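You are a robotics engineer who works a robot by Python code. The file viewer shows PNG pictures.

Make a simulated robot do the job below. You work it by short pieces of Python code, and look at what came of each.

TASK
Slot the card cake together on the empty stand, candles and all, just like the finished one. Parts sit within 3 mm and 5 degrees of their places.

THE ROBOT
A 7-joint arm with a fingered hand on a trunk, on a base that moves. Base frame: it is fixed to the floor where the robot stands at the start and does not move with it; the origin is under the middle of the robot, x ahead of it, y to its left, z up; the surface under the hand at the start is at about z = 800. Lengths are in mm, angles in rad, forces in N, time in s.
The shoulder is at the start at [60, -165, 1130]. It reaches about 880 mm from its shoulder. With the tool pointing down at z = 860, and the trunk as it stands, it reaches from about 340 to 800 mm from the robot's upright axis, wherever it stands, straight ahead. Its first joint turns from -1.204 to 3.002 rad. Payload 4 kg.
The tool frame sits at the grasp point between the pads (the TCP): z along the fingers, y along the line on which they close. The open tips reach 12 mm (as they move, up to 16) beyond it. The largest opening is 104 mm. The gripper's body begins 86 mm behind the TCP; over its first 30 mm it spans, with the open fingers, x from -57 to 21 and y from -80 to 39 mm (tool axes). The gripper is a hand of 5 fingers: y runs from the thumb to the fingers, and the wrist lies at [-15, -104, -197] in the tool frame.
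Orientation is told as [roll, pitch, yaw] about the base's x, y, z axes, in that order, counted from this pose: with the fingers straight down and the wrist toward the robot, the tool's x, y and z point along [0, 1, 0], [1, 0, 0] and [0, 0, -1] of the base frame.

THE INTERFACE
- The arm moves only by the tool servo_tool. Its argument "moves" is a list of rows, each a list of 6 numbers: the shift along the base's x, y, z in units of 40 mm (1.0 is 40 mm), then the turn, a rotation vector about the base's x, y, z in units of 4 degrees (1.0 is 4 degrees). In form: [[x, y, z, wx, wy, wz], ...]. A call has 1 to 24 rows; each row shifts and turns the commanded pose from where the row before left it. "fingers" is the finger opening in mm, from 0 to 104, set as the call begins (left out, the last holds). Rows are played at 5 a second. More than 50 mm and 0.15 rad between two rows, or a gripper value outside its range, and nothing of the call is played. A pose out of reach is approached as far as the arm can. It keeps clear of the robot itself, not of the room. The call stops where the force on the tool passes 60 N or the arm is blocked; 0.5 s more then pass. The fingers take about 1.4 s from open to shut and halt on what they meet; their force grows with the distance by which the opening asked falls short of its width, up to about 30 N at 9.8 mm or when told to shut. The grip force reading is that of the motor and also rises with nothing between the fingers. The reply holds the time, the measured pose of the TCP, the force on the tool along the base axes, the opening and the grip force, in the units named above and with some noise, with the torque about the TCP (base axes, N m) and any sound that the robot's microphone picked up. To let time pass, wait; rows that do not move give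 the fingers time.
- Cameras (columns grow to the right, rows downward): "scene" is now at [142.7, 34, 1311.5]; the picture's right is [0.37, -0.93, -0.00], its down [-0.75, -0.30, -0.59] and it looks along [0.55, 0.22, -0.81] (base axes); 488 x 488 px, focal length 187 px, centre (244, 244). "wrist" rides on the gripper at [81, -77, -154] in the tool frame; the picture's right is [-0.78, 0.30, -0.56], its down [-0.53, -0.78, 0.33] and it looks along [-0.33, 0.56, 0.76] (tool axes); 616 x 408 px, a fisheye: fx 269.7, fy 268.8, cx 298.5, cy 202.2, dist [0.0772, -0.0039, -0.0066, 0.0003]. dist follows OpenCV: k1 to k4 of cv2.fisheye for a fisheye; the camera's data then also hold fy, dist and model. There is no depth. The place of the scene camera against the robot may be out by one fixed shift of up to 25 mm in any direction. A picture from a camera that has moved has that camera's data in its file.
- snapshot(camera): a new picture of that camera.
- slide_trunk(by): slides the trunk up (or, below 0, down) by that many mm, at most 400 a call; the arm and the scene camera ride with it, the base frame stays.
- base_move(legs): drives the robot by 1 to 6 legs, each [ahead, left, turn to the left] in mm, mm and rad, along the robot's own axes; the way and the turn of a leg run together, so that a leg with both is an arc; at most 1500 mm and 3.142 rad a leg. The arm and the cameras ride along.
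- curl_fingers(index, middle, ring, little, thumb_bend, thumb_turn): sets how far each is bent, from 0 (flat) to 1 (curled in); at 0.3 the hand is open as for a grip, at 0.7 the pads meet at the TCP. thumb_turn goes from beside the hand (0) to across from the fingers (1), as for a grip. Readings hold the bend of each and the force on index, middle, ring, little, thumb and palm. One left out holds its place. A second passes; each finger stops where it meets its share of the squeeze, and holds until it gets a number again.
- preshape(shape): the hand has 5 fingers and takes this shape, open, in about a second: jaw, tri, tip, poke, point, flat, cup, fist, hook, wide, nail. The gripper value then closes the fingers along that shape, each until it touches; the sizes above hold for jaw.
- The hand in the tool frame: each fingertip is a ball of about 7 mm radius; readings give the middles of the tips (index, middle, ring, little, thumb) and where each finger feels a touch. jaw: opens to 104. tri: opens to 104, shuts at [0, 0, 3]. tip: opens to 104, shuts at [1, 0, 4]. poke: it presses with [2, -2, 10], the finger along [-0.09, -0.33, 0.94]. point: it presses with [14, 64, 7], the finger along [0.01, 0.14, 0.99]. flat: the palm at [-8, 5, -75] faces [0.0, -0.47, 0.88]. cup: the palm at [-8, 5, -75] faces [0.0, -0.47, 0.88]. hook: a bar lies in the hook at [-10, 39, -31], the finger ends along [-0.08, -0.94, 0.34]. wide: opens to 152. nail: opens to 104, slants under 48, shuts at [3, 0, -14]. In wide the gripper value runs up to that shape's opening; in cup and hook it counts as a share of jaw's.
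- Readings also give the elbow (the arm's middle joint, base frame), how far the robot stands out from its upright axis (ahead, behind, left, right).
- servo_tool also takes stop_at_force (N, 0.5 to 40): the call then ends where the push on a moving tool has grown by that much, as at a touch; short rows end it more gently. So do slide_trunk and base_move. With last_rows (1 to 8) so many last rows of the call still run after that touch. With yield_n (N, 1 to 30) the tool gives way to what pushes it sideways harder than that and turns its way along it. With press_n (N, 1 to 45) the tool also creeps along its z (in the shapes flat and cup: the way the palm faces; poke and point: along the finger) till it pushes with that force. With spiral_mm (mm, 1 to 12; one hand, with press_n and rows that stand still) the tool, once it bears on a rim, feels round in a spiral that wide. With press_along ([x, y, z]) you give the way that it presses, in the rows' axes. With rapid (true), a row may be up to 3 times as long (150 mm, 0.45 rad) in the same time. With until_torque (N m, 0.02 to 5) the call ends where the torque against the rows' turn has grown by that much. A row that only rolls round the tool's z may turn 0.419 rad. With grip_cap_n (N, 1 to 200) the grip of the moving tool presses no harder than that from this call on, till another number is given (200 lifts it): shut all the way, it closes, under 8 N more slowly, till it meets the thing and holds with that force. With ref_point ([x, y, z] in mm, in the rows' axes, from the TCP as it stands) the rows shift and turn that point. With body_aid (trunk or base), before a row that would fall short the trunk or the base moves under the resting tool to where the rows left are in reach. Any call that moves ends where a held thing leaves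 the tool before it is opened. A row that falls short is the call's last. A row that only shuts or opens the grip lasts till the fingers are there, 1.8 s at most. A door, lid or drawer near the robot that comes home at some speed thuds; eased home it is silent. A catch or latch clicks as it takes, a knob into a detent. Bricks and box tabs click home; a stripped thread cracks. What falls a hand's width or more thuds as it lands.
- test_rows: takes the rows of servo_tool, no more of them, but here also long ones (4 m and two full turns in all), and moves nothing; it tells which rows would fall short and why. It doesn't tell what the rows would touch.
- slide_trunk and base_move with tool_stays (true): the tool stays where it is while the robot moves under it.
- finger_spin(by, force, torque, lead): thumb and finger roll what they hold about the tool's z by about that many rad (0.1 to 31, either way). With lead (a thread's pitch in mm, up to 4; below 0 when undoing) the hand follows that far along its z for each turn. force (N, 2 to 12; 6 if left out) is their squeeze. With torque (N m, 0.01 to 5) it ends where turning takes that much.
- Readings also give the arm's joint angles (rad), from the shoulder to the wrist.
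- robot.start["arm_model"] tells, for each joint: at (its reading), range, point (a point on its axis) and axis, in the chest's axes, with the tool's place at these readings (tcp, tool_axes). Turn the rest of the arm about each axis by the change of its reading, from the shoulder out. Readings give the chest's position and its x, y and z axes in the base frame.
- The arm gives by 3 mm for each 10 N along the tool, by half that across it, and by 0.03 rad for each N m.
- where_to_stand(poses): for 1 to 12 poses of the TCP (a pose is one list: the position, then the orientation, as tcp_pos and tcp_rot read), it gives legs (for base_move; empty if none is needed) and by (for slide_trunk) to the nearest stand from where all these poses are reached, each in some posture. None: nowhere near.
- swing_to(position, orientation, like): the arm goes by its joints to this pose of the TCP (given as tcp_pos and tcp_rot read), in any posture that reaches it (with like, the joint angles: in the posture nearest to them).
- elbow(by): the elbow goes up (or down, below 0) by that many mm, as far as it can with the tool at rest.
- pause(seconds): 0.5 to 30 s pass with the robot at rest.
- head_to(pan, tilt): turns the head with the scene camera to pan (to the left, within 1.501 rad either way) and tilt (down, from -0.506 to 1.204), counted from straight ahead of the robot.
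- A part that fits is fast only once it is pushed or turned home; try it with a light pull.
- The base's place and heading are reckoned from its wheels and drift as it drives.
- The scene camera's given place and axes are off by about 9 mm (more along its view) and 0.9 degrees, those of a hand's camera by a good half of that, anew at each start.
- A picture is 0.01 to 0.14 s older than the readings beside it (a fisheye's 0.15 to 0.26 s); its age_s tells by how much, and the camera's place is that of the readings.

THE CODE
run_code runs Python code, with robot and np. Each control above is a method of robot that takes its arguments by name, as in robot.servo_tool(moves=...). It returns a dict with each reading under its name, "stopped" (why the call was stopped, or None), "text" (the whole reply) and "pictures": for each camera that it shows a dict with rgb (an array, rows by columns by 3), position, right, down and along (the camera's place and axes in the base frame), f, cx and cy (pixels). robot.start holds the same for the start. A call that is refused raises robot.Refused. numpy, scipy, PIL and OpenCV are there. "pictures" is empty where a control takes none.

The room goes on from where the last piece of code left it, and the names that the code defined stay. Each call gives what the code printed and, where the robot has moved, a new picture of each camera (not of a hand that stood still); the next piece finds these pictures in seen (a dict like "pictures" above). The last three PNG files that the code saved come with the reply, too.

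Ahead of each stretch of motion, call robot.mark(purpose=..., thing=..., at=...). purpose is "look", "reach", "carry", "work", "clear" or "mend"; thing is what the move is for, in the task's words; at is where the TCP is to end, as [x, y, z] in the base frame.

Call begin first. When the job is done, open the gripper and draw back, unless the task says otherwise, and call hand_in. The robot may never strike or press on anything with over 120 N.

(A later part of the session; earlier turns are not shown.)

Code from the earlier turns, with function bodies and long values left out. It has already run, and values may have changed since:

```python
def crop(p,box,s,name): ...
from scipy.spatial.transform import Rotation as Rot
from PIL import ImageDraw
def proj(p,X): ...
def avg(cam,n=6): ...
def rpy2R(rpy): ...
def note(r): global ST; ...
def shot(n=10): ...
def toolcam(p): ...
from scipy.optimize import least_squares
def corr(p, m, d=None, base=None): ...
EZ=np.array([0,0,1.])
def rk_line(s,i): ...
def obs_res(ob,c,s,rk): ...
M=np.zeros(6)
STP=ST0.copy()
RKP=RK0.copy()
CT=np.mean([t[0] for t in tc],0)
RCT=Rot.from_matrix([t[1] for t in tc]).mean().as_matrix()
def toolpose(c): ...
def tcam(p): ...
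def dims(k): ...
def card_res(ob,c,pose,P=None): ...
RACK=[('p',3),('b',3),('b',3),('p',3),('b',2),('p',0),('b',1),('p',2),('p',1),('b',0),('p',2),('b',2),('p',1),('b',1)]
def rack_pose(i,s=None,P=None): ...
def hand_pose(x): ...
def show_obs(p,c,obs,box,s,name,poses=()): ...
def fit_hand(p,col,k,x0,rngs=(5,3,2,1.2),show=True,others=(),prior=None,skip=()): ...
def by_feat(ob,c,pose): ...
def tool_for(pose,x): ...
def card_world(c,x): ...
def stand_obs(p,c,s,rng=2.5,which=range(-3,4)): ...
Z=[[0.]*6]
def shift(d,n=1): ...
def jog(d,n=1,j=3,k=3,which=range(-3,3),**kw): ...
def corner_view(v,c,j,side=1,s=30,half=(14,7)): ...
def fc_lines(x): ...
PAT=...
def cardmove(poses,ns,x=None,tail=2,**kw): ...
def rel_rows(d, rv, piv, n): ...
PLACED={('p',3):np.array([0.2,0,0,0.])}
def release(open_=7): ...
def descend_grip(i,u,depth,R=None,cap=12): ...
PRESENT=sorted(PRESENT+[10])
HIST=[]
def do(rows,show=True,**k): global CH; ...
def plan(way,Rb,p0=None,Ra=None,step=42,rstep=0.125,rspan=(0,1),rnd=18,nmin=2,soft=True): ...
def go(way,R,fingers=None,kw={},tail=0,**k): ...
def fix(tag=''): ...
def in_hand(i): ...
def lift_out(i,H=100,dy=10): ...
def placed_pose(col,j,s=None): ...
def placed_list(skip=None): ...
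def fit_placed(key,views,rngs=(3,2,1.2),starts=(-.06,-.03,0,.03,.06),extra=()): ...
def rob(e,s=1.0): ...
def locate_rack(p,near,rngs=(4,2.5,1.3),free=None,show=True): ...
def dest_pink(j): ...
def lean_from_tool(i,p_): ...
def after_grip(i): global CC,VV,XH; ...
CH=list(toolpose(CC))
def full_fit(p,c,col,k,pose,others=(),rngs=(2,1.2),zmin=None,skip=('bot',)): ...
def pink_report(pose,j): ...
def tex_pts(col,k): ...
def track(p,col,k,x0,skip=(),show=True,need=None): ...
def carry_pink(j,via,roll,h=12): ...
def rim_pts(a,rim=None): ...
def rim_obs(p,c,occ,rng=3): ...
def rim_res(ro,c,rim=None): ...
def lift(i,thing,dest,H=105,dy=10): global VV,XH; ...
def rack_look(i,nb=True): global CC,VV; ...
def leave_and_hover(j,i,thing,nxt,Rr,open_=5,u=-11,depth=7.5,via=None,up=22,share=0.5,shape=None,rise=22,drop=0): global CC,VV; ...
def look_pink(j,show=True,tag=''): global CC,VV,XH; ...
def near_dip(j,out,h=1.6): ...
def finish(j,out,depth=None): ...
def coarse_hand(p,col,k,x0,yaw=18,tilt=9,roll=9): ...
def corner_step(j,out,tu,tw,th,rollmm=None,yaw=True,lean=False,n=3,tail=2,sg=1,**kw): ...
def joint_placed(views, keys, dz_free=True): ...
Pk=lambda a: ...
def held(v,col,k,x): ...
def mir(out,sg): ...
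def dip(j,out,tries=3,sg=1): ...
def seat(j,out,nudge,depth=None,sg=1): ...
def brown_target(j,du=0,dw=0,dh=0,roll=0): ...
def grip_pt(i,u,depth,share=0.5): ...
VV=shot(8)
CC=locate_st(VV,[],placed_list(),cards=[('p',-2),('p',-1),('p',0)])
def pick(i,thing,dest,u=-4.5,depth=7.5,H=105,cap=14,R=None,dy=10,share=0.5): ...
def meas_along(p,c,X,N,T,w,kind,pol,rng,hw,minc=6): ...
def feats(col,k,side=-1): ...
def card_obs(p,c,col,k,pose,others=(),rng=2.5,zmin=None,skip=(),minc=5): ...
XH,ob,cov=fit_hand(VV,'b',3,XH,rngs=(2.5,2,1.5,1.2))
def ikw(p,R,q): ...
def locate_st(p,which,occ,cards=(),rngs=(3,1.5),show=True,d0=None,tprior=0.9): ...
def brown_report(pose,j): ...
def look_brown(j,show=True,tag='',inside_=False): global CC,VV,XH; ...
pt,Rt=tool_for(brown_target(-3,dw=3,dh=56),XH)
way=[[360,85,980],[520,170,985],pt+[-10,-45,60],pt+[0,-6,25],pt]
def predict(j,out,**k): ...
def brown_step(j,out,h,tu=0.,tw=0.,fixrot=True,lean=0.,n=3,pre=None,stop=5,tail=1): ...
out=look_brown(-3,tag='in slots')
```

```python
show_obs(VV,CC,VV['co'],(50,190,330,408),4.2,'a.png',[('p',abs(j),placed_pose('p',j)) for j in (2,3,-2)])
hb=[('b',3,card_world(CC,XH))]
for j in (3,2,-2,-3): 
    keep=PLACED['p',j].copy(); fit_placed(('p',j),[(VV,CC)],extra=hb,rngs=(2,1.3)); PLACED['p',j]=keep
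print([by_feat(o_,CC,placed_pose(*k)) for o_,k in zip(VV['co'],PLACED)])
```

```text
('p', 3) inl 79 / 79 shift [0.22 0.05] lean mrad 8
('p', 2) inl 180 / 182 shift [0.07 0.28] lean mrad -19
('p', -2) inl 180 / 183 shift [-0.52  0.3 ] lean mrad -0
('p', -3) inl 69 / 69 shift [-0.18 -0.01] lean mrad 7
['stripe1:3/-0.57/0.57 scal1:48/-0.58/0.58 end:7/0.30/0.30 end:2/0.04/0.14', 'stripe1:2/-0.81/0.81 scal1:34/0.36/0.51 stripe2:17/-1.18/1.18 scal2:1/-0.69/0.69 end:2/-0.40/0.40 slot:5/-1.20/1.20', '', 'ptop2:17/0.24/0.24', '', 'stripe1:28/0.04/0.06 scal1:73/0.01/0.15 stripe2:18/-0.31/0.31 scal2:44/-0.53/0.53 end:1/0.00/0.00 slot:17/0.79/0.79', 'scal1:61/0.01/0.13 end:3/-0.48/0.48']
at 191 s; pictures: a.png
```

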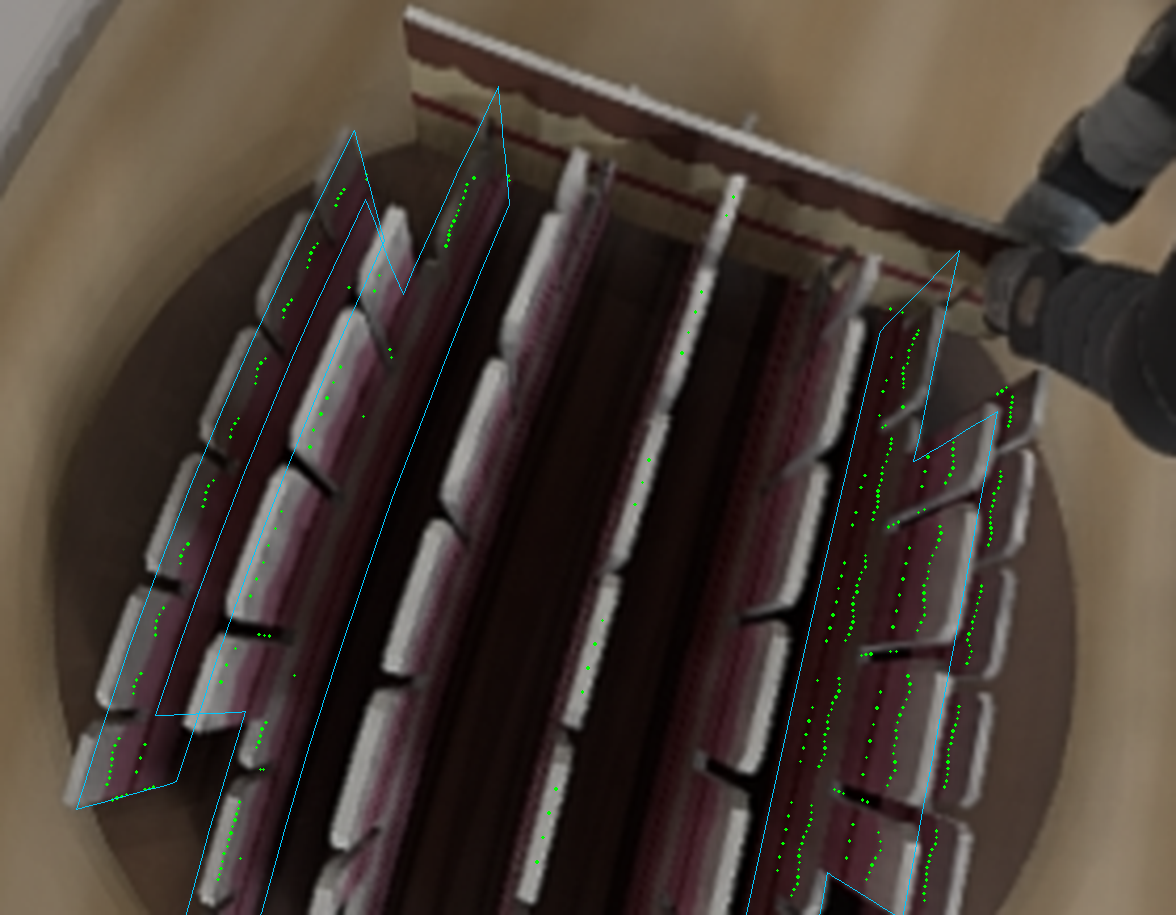

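```python
PLACED['p',2]=np.array([0.2,0.1,-0.017,0.]); 
CC=locate_st(VV,[],placed_list()+hb,cards=list(PLACED),rngs=(2.5,1.5),tprior=1.5); out=brown_report(card_world(CC,XH),-3)
brown_step(-3,out,14.5,tu=0.1,tw=0.2,pre=25,n=1,stop=4); out=look_brown(-3,tag='meshed')
show_obs(VV,CC,[VV['ob']],(110,160,340,340),5,'a.png')
```

```text
locate rim 10 mad 0.03 cards [45, 116, 0, 7, 0, 158, 62] mad 0.21 d [ 0.49  0.17 -0.62] [-0.58  1.39  3.13]
far end (u,w,h) [ 0.31  0.62 35.62]  near end [ 0.32  1.04 34.09]  lean deg 0.52
t 193.0 stop stopped in row 4: the force on the tool changed by as much as was asked; the commanded pose now lies on the row's line, as far along as the tool got p [582.5, 385.7, 873.7] rot [0.194, -0.062, -1.723] F [-2.2, 0.2, 2.3] T [-0.02, 0.01, -0.06] w 0.1 g 12.2 ff [0.0, 0.0, 0.0, 0.0, 0.0, 0.0]
locate rim 23 mad 0.08 cards [123, 136, 0, 4, 0, 66, 0] mad 0.41 d [ 1.25  3.13 -1.63] [-2.38  2.08 -0.07]
meshed tool [580.23 386.08 872.84] act-chain [-2.27  0.38 -0.86] in hand deg [ 6.44 -7.53 -8.37] z 45.2 n 131 inl 0.95 sdz 0.37
far end (u,w,h) [-0.02 -2.14 20.58]  near end [ 0.21  0.81 13.8 ]  lean deg 1.76
at 193 s; pictures: scene, wrist, a.png
```

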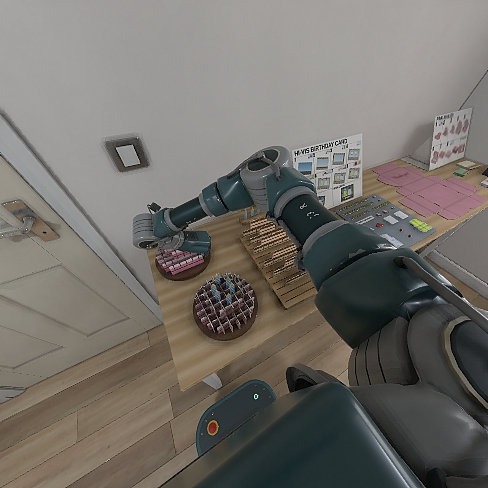

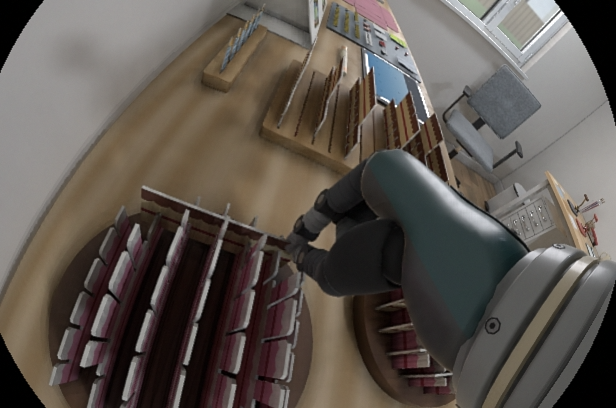

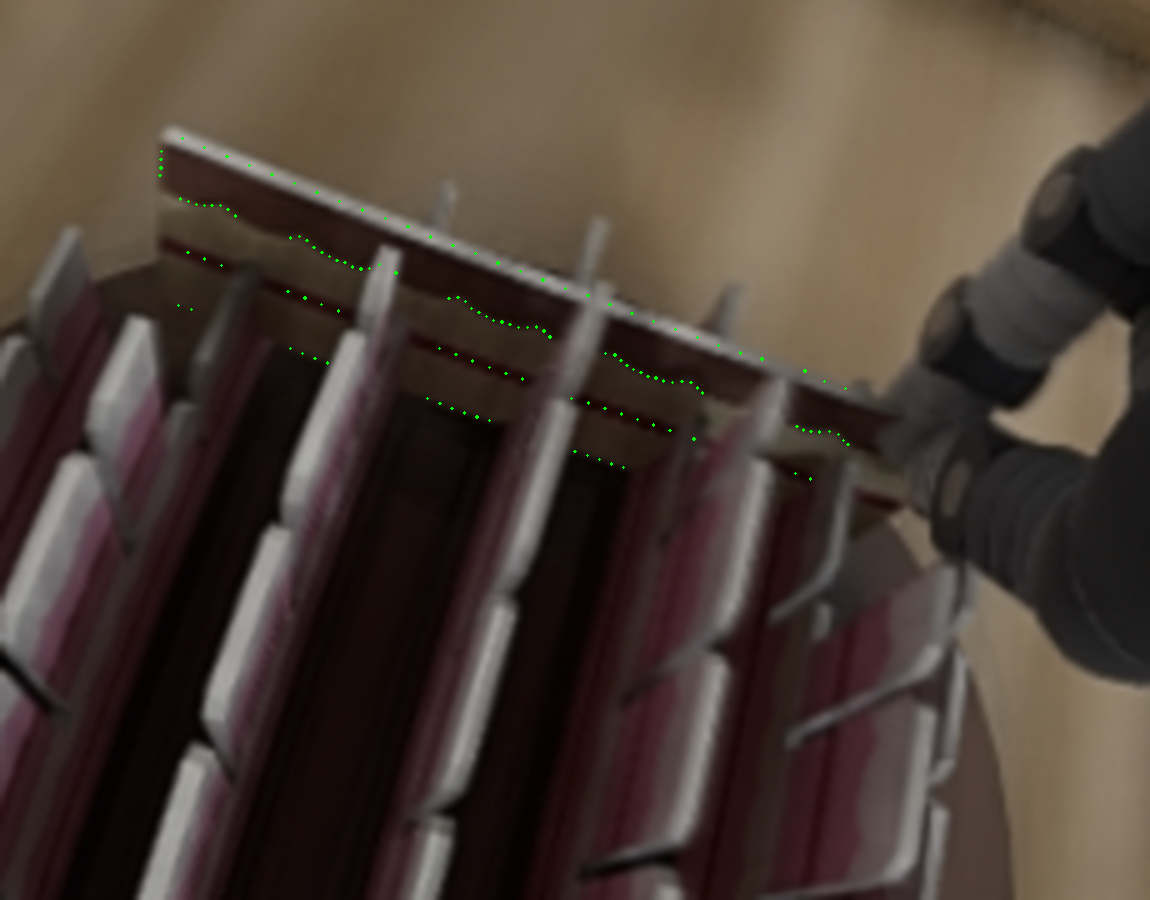

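```python
print(ST['text'])
crop(VV,(220,170,340,310),8,'a.png')
def relocate(p,occ,cards,d0=None):
    # rim first, then the cards
    c=locate_st(p,[],occ,cards=(),rngs=(5,3),show=False,tprior=2,d0=d0); return locate_st(p,[],occ,cards=cards,rngs=(2,1.5),d0=c['d'],tprior=2)
hb=[('b',3,card_world(CC,XH))]
c=relocate(VV,placed_list()+hb,[('p',3)]); print(toolpose(c)[0])
for j in (3,2,-2,-3): fit_placed(('p',j),[(VV,c)],extra=hb,rngs=(2,1.3),starts=(-.08,-.05,-.025,0,.025,.05,.08))
brown_report(card_world(c,XH),-3)
show_obs(VV,c,[],(40,160,330,408),4,'b.png',[('p',abs(j),placed_pose('p',j)) for j in range(-3,4)])
```

```text
clock: 193.0
tcp_pos: [582.5, 385.7, 873.7]
tcp_rot: [0.194, -0.062, -1.723]
contact_force: [-2.2, 0.2, 2.3]
ft_torque: [-0.02, 0.01, -0.06]
width: 0.1
grip_force: 12.2
shape: tip
bend: [0.71, 1.0, 1.0, 1.0, 0.72, 1.0]
finger forces: [0.0, 0.0, 0.0, 0.0, 0.0, 0.0]
fingertips: [[4.9, 5.1, 3.7], [-7.7, -1.6, -58.7], [-25.5, -3.8, -64.8], [-36.8, -5.8, -69.8], [-3.0, 0.5, 0.6]]
joint angles: [1.511, 0.288, -1.993, 1.442, -1.906, 1.787, -0.159]
elbow: [412.0, 253.8, 1197.0]
joints allow a turn about the tool's z of: [3.491, -2.618]
trunk travel left (down, up): [-718.0, 192.0]
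robot x, y, heading: [17.4, 500.9, -0.007]
stands out: [577.0, 240.0, 240.0, 323.0]
chest position: [24.5, 498.7, 1223.3]
chest axes: [[1.0, -0.0059, -0.0025], [0.0059, 1.0, 0.0015], [0.0025, -0.0015, 1.0]]
head pan, tilt: [-0.497, 0.85]
stopped in row 4: the force on the tool changed by as much as was asked; the commanded pose now lies on the row's line, as far along as the tool got
locate rim 22 mad 0.07 cards [130] mad 0.30 d [ 1.14 -0.28 -1.99] [-2.82  2.16 -0.23]
[579.8  386.15 872.69]
('p', 3) inl 123 / 124 shift [0.66 0.11] lean mrad -1
('p', 2) inl 181 / 184 shift [0.36 0.32] lean mrad -38
('p', -2) inl 175 / 184 shift [-2.36  0.01] lean mrad -27
('p', -3) inl 4 / 4 shift [0.09 0.  ] lean mrad -0
far end (u,w,h) [-0.35 -2.16 20.81]  near end [-0.09  0.75 13.63]  lean deg 1.75
at 193 s; pictures: a.png, b.png
```

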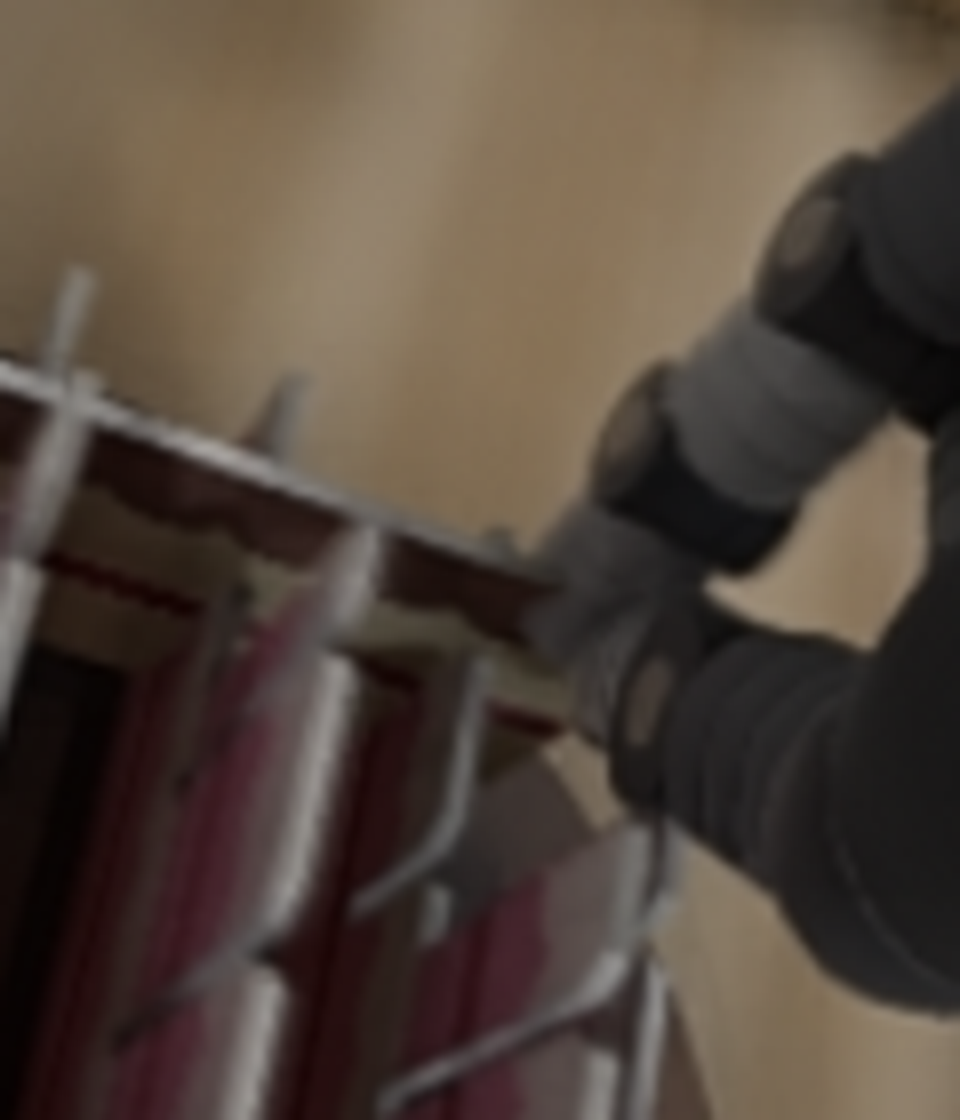

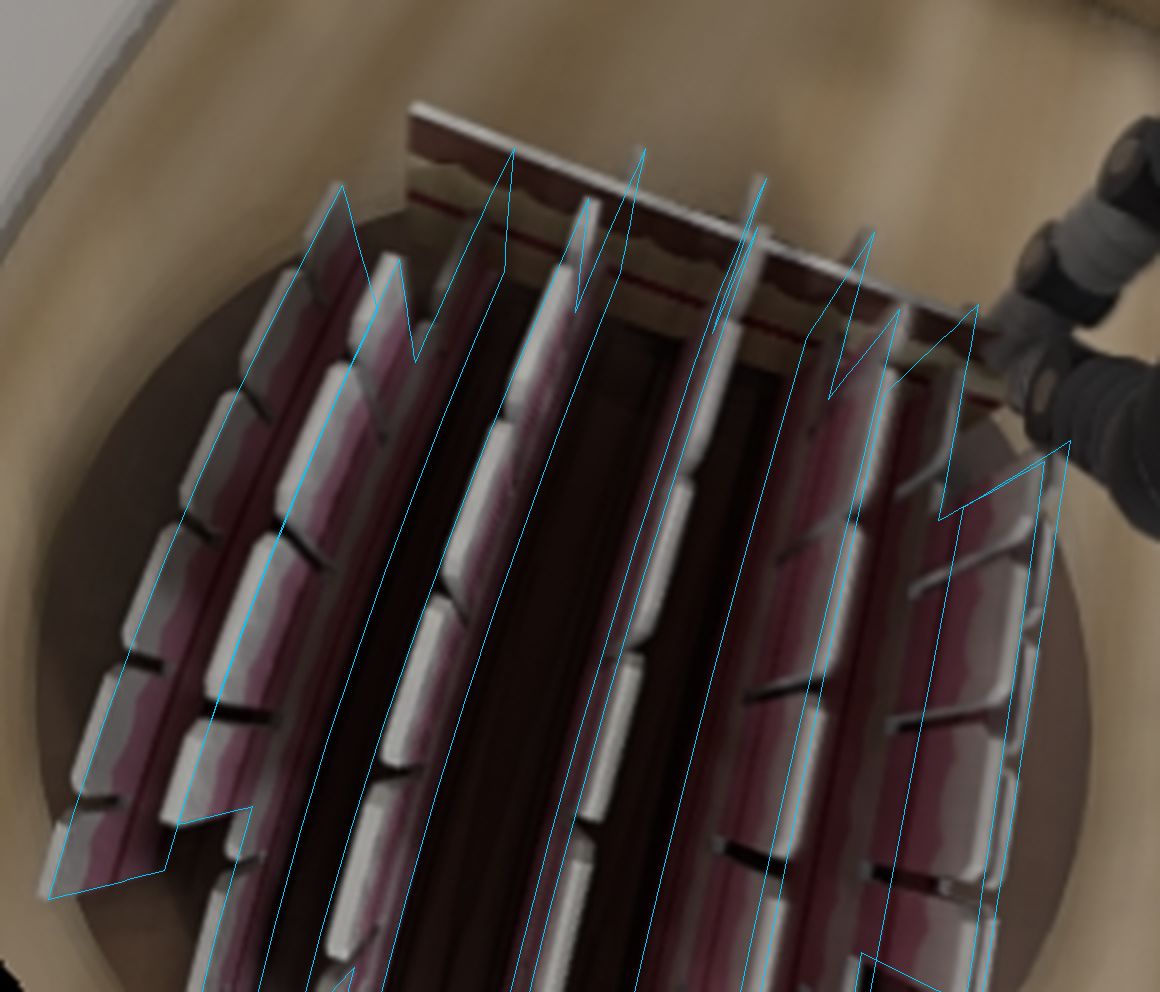

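```python
import inspect
names=[n for n,v in globals().items() if inspect.isfunction(v)]
print(names)
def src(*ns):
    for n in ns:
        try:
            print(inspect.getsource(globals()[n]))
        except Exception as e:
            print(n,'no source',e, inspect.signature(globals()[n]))
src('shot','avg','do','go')
print(ST.keys())
print(ST['text'])
```

```text
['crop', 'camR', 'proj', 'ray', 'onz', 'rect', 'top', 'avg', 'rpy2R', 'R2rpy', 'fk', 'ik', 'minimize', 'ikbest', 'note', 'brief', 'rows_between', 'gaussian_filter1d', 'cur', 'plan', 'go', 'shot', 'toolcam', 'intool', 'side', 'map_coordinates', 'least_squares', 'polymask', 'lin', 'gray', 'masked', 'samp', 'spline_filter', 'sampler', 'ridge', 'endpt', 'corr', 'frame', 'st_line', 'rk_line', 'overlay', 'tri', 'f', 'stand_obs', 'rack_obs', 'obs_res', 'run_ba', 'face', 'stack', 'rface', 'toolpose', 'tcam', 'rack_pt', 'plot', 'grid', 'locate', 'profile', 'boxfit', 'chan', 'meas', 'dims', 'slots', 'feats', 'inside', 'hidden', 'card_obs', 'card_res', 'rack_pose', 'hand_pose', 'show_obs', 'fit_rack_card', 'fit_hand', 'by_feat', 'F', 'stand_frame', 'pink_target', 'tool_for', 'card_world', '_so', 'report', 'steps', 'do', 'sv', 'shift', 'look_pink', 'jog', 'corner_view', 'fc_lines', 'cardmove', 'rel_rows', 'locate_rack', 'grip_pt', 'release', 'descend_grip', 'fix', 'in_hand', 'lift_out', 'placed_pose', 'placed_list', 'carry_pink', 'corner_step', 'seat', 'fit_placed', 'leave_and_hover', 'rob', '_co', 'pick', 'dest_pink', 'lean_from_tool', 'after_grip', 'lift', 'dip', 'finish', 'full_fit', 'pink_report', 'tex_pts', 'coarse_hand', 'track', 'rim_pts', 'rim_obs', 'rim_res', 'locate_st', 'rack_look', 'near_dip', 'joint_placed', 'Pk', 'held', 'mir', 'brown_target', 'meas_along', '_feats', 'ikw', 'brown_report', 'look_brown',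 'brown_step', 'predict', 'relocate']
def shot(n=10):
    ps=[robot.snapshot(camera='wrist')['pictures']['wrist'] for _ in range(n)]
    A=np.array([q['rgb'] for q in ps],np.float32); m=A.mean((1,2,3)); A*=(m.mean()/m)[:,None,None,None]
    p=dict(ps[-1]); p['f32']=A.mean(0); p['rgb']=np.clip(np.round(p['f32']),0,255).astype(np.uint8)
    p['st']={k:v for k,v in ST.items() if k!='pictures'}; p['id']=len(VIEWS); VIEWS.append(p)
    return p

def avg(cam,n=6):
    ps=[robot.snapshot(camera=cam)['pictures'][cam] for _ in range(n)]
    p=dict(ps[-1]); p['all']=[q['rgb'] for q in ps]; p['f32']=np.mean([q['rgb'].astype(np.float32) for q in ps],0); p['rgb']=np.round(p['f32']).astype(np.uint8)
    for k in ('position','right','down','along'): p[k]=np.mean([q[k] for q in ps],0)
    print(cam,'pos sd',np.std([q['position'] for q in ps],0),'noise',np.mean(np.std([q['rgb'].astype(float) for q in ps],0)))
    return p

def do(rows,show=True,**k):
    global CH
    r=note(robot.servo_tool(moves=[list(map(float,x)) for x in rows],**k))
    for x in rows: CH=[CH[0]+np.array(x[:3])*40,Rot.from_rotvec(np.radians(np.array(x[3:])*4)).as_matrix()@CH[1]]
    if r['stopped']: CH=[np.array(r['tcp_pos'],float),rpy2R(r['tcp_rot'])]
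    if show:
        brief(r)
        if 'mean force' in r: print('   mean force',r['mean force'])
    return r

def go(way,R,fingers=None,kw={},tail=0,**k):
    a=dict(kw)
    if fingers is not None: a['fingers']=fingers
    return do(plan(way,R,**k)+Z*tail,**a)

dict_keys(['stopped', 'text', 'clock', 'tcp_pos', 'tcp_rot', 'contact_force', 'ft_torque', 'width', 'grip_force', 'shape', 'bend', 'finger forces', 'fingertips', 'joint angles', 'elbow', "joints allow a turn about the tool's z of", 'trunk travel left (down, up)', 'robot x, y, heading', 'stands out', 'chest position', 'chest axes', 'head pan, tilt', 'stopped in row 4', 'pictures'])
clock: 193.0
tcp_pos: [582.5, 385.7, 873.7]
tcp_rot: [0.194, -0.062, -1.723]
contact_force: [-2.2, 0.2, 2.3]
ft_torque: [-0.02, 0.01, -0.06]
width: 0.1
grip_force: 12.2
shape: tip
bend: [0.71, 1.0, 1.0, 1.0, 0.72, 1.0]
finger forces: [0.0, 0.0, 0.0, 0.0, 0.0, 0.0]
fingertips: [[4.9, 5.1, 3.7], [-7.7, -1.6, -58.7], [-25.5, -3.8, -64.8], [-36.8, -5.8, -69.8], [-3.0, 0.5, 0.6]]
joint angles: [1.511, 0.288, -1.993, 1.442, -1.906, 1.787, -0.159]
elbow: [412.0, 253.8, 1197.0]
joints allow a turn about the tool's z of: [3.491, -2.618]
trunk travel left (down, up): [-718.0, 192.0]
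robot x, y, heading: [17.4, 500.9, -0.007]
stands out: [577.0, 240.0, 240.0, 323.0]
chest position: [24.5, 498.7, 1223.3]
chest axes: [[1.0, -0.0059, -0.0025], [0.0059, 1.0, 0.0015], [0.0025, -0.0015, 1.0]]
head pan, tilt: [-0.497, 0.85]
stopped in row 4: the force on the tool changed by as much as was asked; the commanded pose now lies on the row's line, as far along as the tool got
at 193 s; pictures: none, as the robot has not moved
```

```python
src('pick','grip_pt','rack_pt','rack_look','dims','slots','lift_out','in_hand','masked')
V0=shot(12); crop(V0,(0,0,616,408),2,'a.png')
S0=avg('scene',8); crop(S0,(0,0,488,488),2,'b.png')
crop(V0,(200,100,500,330),4,'c.png')
```

```text
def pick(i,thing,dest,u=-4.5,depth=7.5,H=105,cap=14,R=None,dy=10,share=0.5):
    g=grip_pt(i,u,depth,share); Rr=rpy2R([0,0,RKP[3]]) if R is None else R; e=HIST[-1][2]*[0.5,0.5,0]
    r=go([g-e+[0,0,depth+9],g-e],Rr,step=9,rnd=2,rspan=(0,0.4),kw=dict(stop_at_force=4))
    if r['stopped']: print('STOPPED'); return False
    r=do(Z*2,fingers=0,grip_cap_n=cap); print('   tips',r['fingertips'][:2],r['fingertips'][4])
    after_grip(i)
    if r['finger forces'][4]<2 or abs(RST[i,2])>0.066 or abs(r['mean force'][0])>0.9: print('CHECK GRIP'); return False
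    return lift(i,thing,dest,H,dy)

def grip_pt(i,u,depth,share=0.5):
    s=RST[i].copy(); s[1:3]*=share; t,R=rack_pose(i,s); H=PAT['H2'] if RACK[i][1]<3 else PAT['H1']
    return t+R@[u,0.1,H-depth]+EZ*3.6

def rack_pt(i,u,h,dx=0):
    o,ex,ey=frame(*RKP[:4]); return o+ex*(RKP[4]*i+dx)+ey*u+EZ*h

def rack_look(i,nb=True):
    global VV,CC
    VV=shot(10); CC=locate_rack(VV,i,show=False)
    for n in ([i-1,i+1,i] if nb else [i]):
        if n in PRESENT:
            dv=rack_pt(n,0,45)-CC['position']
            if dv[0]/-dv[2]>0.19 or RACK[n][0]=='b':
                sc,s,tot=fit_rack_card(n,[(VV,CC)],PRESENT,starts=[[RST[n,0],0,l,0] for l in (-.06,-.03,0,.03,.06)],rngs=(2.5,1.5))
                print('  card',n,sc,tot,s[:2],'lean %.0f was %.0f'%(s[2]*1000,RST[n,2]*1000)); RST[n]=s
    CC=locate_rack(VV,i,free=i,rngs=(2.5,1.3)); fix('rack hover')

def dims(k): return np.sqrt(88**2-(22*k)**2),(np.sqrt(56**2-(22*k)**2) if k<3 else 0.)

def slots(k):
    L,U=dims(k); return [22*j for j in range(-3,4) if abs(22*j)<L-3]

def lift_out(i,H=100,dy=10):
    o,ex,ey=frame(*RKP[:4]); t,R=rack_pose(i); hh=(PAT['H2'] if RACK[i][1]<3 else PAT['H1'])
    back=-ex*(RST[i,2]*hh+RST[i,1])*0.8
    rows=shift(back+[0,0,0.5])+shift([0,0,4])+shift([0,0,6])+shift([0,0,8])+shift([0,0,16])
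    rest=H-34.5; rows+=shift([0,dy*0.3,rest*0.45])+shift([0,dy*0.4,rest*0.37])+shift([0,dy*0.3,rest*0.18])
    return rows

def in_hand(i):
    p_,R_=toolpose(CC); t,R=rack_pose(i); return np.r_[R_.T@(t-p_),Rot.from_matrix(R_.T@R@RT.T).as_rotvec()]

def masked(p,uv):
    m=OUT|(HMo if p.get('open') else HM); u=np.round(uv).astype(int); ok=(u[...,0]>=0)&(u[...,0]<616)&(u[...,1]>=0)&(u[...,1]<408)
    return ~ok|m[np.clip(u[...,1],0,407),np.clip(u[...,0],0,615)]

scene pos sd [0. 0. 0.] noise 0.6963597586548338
at 195 s; pictures: a.png, b.png, c.png
```

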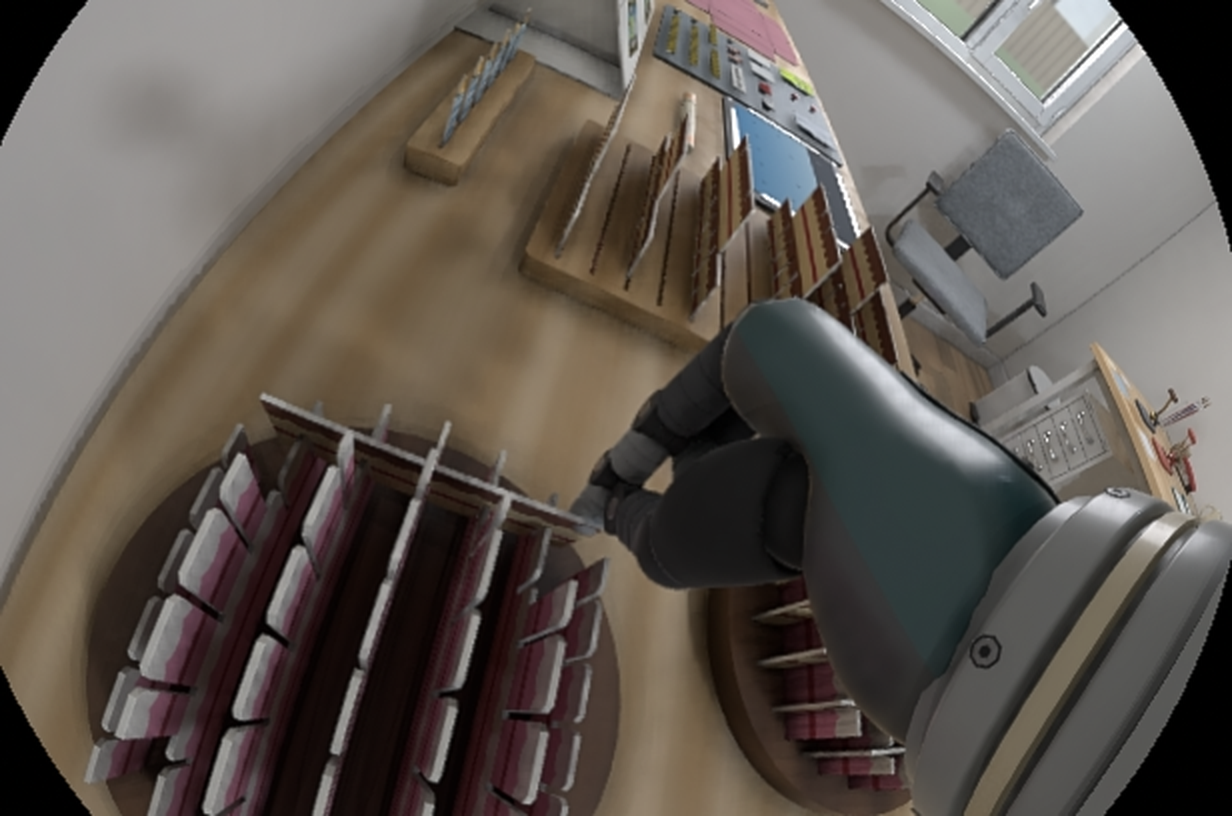

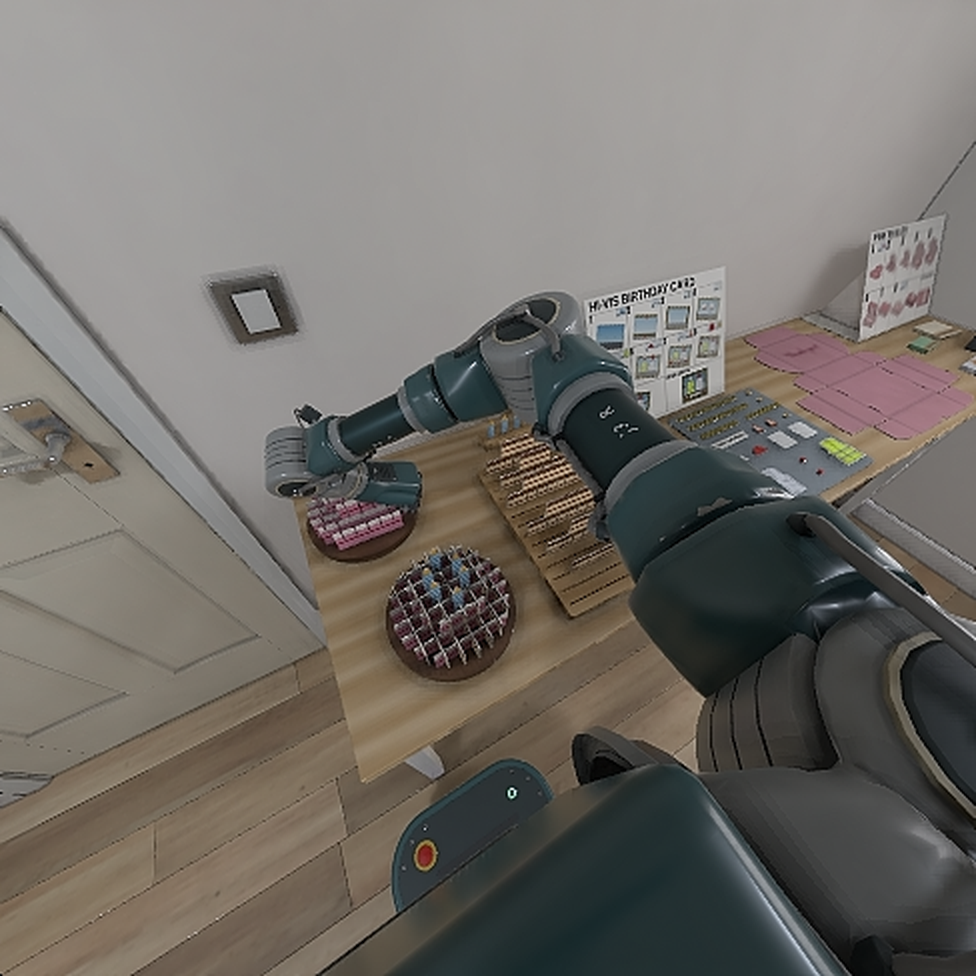

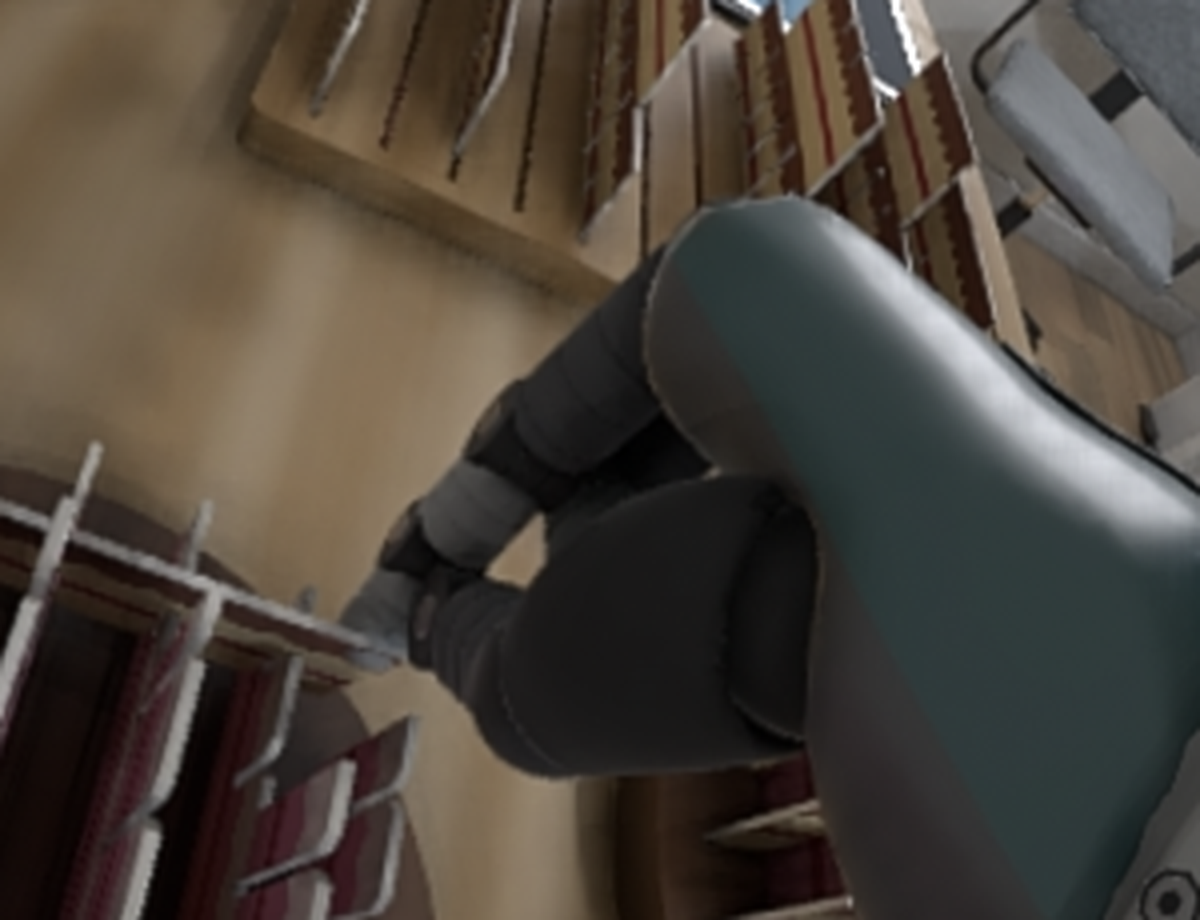

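```python
t0,B=brown_target(-3)
Rpk=rpy2R([0.06,0.0,-1.62])
hov=t0+B@[6,3,100]
print(Rpk,hov)
rows=shift([-1.2,0,0.8])+Z+shift([-1,0,5])
p1=CH[0]+[-2.2,0,5.8]
rows+=plan([p1+[0,-2,28],hov],Rpk,p0=p1,Ra=CH[1],step=26,rnd=8,rspan=(0.3,1))
print(robot.test_rows(moves=rows)['text'])
robot.mark(purpose='mend',thing='low brown card, only partly in its slots',at=list(map(float,hov)))
r=do(rows,fingers=9)
V1=shot(12); crop(V1,(0,0,616,408),2,'a.png')
```

```text
[[ 1.   -0.05  0.06]
 [-0.05 -1.   -0.  ]
 [ 0.06  0.   -1.  ]] [641.73 381.61 919.84]
every row is in reach
fingertips at the last pose, as now bent (base frame): [[646.0, 389.0, 921.0], [630.0, 385.0, 977.0], [613.0, 388.0, 982.0], [601.0, 390.0, 986.0], [637.0, 376.0, 921.0]]
t 197.2 stop None p [641.8, 383.5, 918.6] rot [0.063, 0.001, -1.622] F [-0.7, -0.1, -0.5] T [0.02, 0.02, -0.04] w 9.2 g 0.0 ff [0.1, 0.0, 0.0, 0.0, 0.1, 0.0]
at 197 s; pictures: scene, wrist, a.png
```

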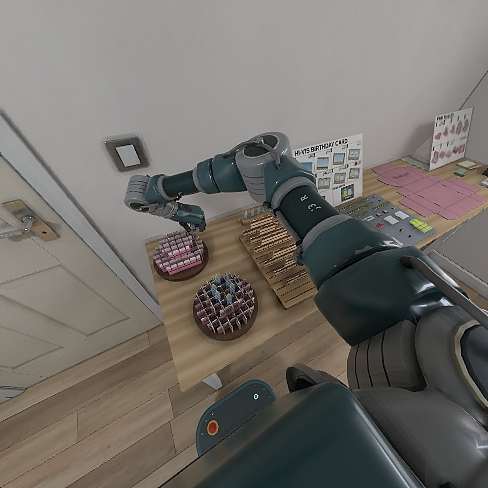

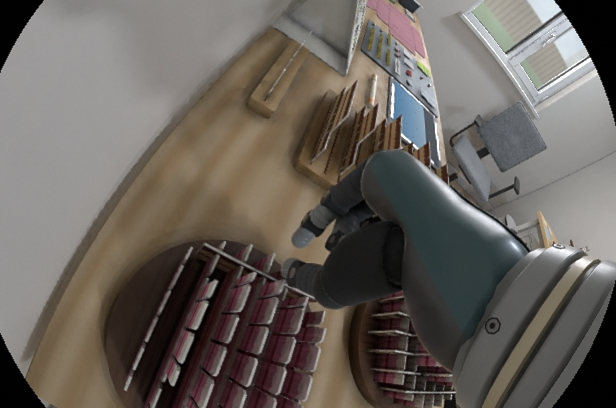

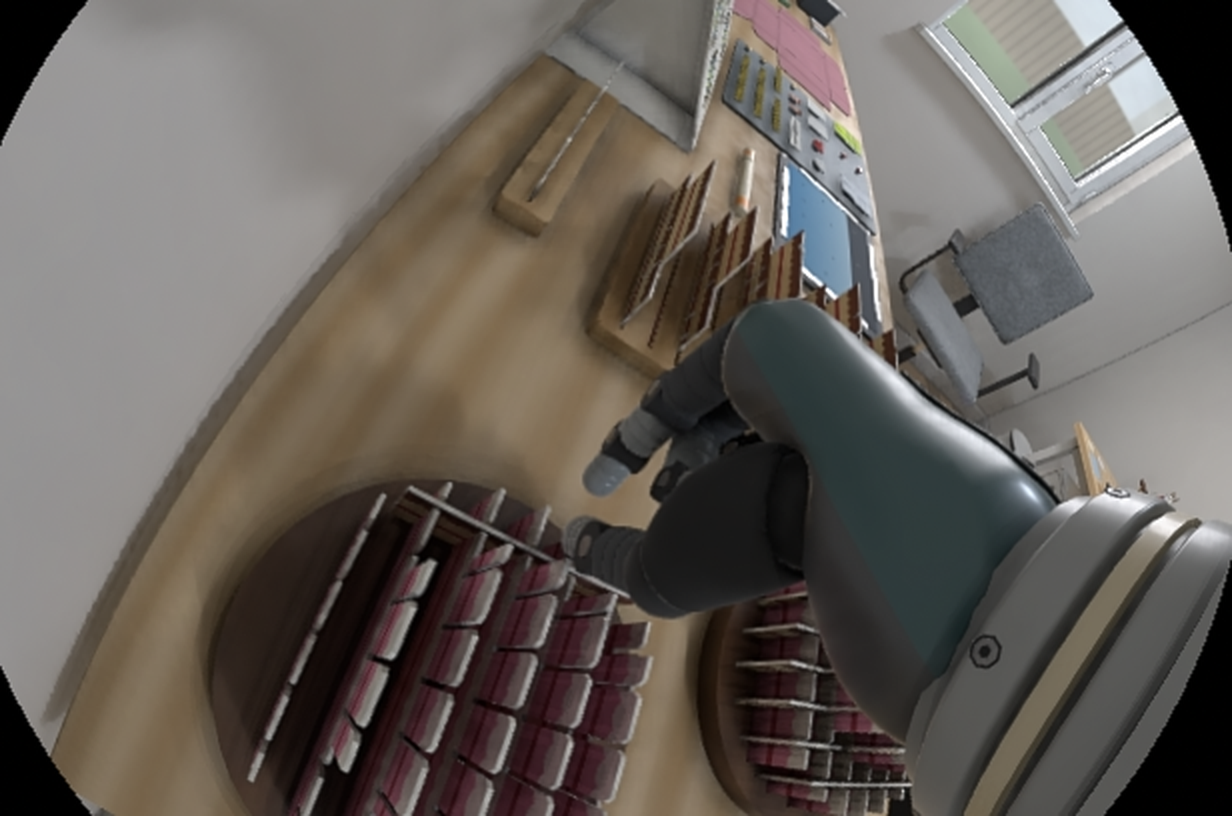

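```python
V1['open']=True
PLACED['p',-2]=np.array([0,0,0,0.]); PLACED['p',2]=np.array([0.3,0,0,0.])
for k in PLACED: PLACED[k][1:]=[0,0,0]
pk=[k for k in PLACED]
occ=placed_list()+[('b',3,brown_target(-3))]
C1=relocate(V1,occ,pk)
for k in pk: fit_placed(k,[(V1,C1)],extra=[('b',3,brown_target(-3))])
C1=locate_st(V1,[],placed_list()+[('b',3,brown_target(-3))],cards=pk,d0=C1['d'],rngs=(2,1.5),tprior=2)
pose,ob,sd=full_fit(V1,C1,'b',3,brown_target(-3),placed_list(),rngs=(3,2,1.2),zmin=STP[2]+2); print(sd,[(o[0]['n'],len(o[2])) for o in ob]); brown_report(pose,-3)
show_obs(V1,C1,[ob],np.array([100,220,350,408]),5,'a.png',[('b',3,brown_target(-3))])
crop(V1,(170,225,340,340),7,'b.png')
```

```text
locate rim 20 mad 0.14 cards [22, 0, 237, 201, 57, 52, 0] mad 0.16 d [ 0.13 -0.55  5.33] [-6.05 -5.62 -1.53]
('p', 3) inl 25 / 26 shift [0.66 0.  ] lean mrad 4
('p', 2) inl 82 / 128 shift [0.11 1.1 ] lean mrad -36
('p', 1) inl 232 / 234 shift [-0.65  0.1 ] lean mrad -0
('p', 0) inl 190 / 197 shift [-0.4   0.07] lean mrad -1
('p', -1) inl 54 / 60 shift [-0.09  0.1 ] lean mrad -2
('p', -2) inl 54 / 56 shift [0.06 0.04] lean mrad -2
('p', -3) inl 4 / 4 shift [0.09 0.  ] lean mrad -0
locate rim 19 mad 0.13 cards [22, 143, 238, 201, 59, 52, 0] mad 0.08 d [ 0.12 -0.07  3.29] [-6.14 -5.62 -1.42]
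[1.31 0.5  2.03 0.   0.03 0.01] [('stripe1', 9), ('scal1', 35), ('top1', 24), ('iend', 4)]
far end (u,w,h) [-1.39  0.9  -0.16]  near end [-1.36 -1.13  1.49]  lean deg 0.38
at 197 s; pictures: a.png, b.png
```

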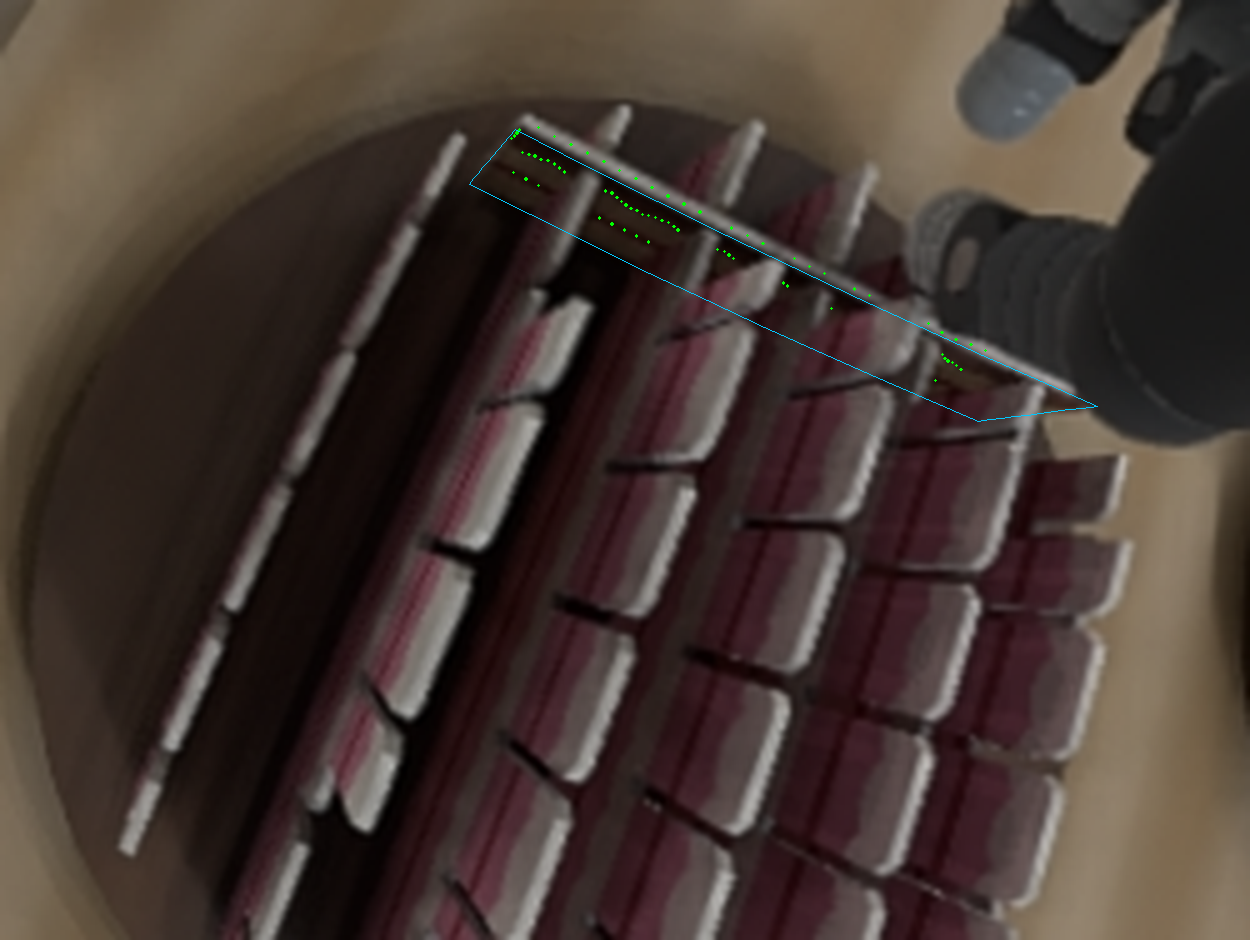

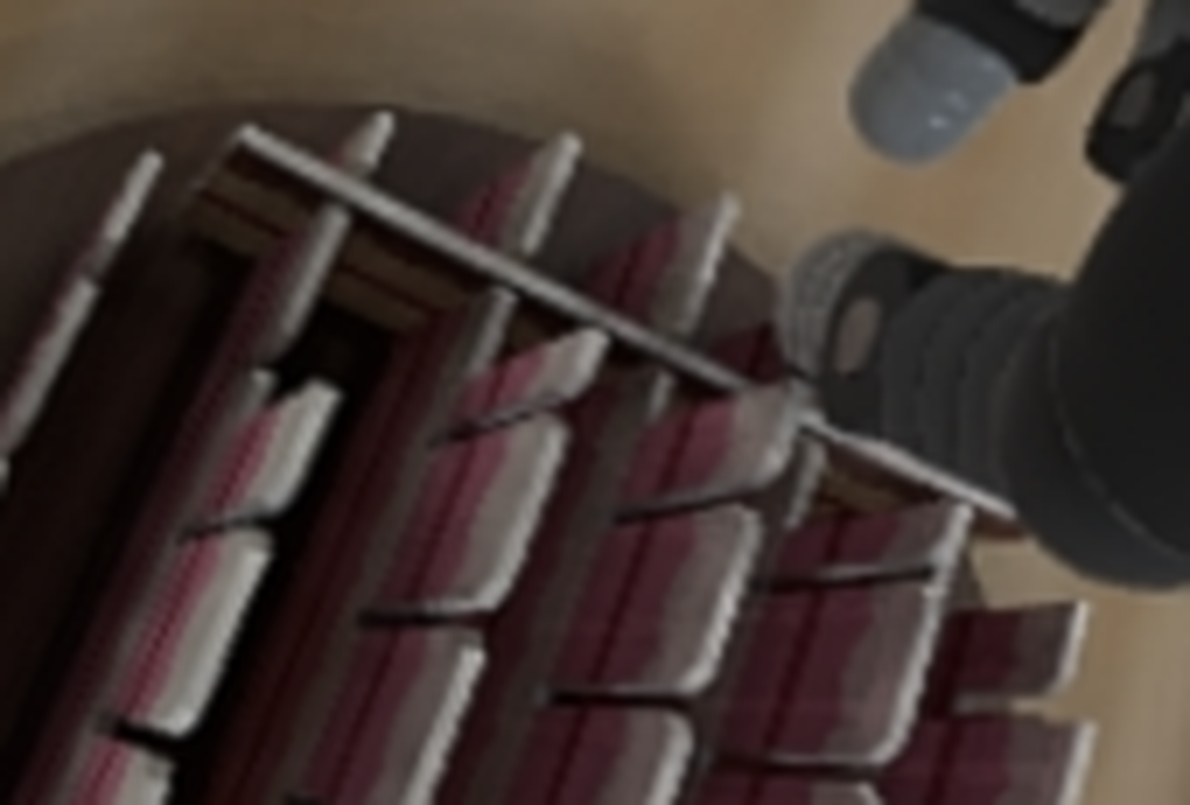

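```python
def draw_model(p,c,box,s,name):
    im=crop(p,box,s,name); d=ImageDraw.Draw(im); box=np.array(box)
    def pl(X,col): d.line([tuple(u) for u in (proj(c,X)-box[:2]+0.5)*s],fill=col)
    pl(rim_pts(np.radians(np.arange(0,361,3.)))[0],(0,255,255))
    for i in range(14):
        A_,B_=rk_line(RKP,i); pl(np.linspace(A_,B_,20),(0,255,0))
    for col,k,(t,R) in placed_list()+[(*RACK[i],rack_pose(i)) for i in PRESENT]:
        L,U=dims(k); H1,H2=PAT['H1'],PAT['H2']
        O=[(L,H1)]+([(U,H1),(U,H2),(-U,H2),(-U,H1)] if U else [])+[(-L,H1)]
        for a,e in zip(O[:-1],O[1:]): pl(t+np.linspace([a[0],0,a[1]],[e[0],0,e[1]],10)@R.T,(255,255,0))
    im.save(name); return im
a=draw_model(V1,C1,(100,60,460,408),3,'t.png'); b=draw_model(V1,corr(V1,M),(100,60,460,408),3,'t.png')
a.save('a.png'); b.save('b.png')
print(V1['position'],ST['text'])
print(toolcam(V1),CT,RCT)
```

```text
[ 717.3  455.2 1078.5] clock: 197.2
tcp_pos: [641.8, 383.5, 918.6]
tcp_rot: [0.063, 0.001, -1.622]
contact_force: [-0.7, -0.1, -0.5]
ft_torque: [0.02, 0.02, -0.04]
width: 9.2
grip_force: 0.0
shape: tip
bend: [0.66, 0.93, 0.95, 0.97, 0.67, 1.0]
finger forces: [0.1, 0.0, 0.0, 0.0, 0.1, 0.0]
fingertips: [[0.9, 11.3, 4.6], [-8.5, -4.5, -47.1], [-24.9, -7.0, -54.8], [-37.1, -9.0, -61.8], [0.0, -12.8, 2.1]]
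joint angles: [1.581, 0.262, -1.936, 1.203, -1.833, 1.751, -0.557]
elbow: [414.7, 262.9, 1216.8]
joints allow a turn about the tool's z of: [1.745, -2.094]
trunk travel left (down, up): [-718.0, 192.0]
robot x, y, heading: [17.4, 500.9, -0.007]
stands out: [651.0, 240.0, 240.0, 315.0]
chest position: [27.1, 497.3, 1223.1]
chest axes: [[1.0, -0.0059, -0.0034], [0.0059, 1.0, 0.0015], [0.0034, -0.0015, 1.0]]
head pan, tilt: [-0.497, 0.85]
(array([  81.65,  -75.63, -154.99]), array([[-0.78,  0.3 , -0.56],
       [-0.54, -0.78,  0.33],
       [-0.33,  0.56,  0.76]])) [  81.22  -77.19 -153.96] [[-0.78  0.3  -0.56]
 [-0.53 -0.78  0.33]
 [-0.33  0.56  0.76]]
at 197 s; pictures: t.png, a.png, b.png
```

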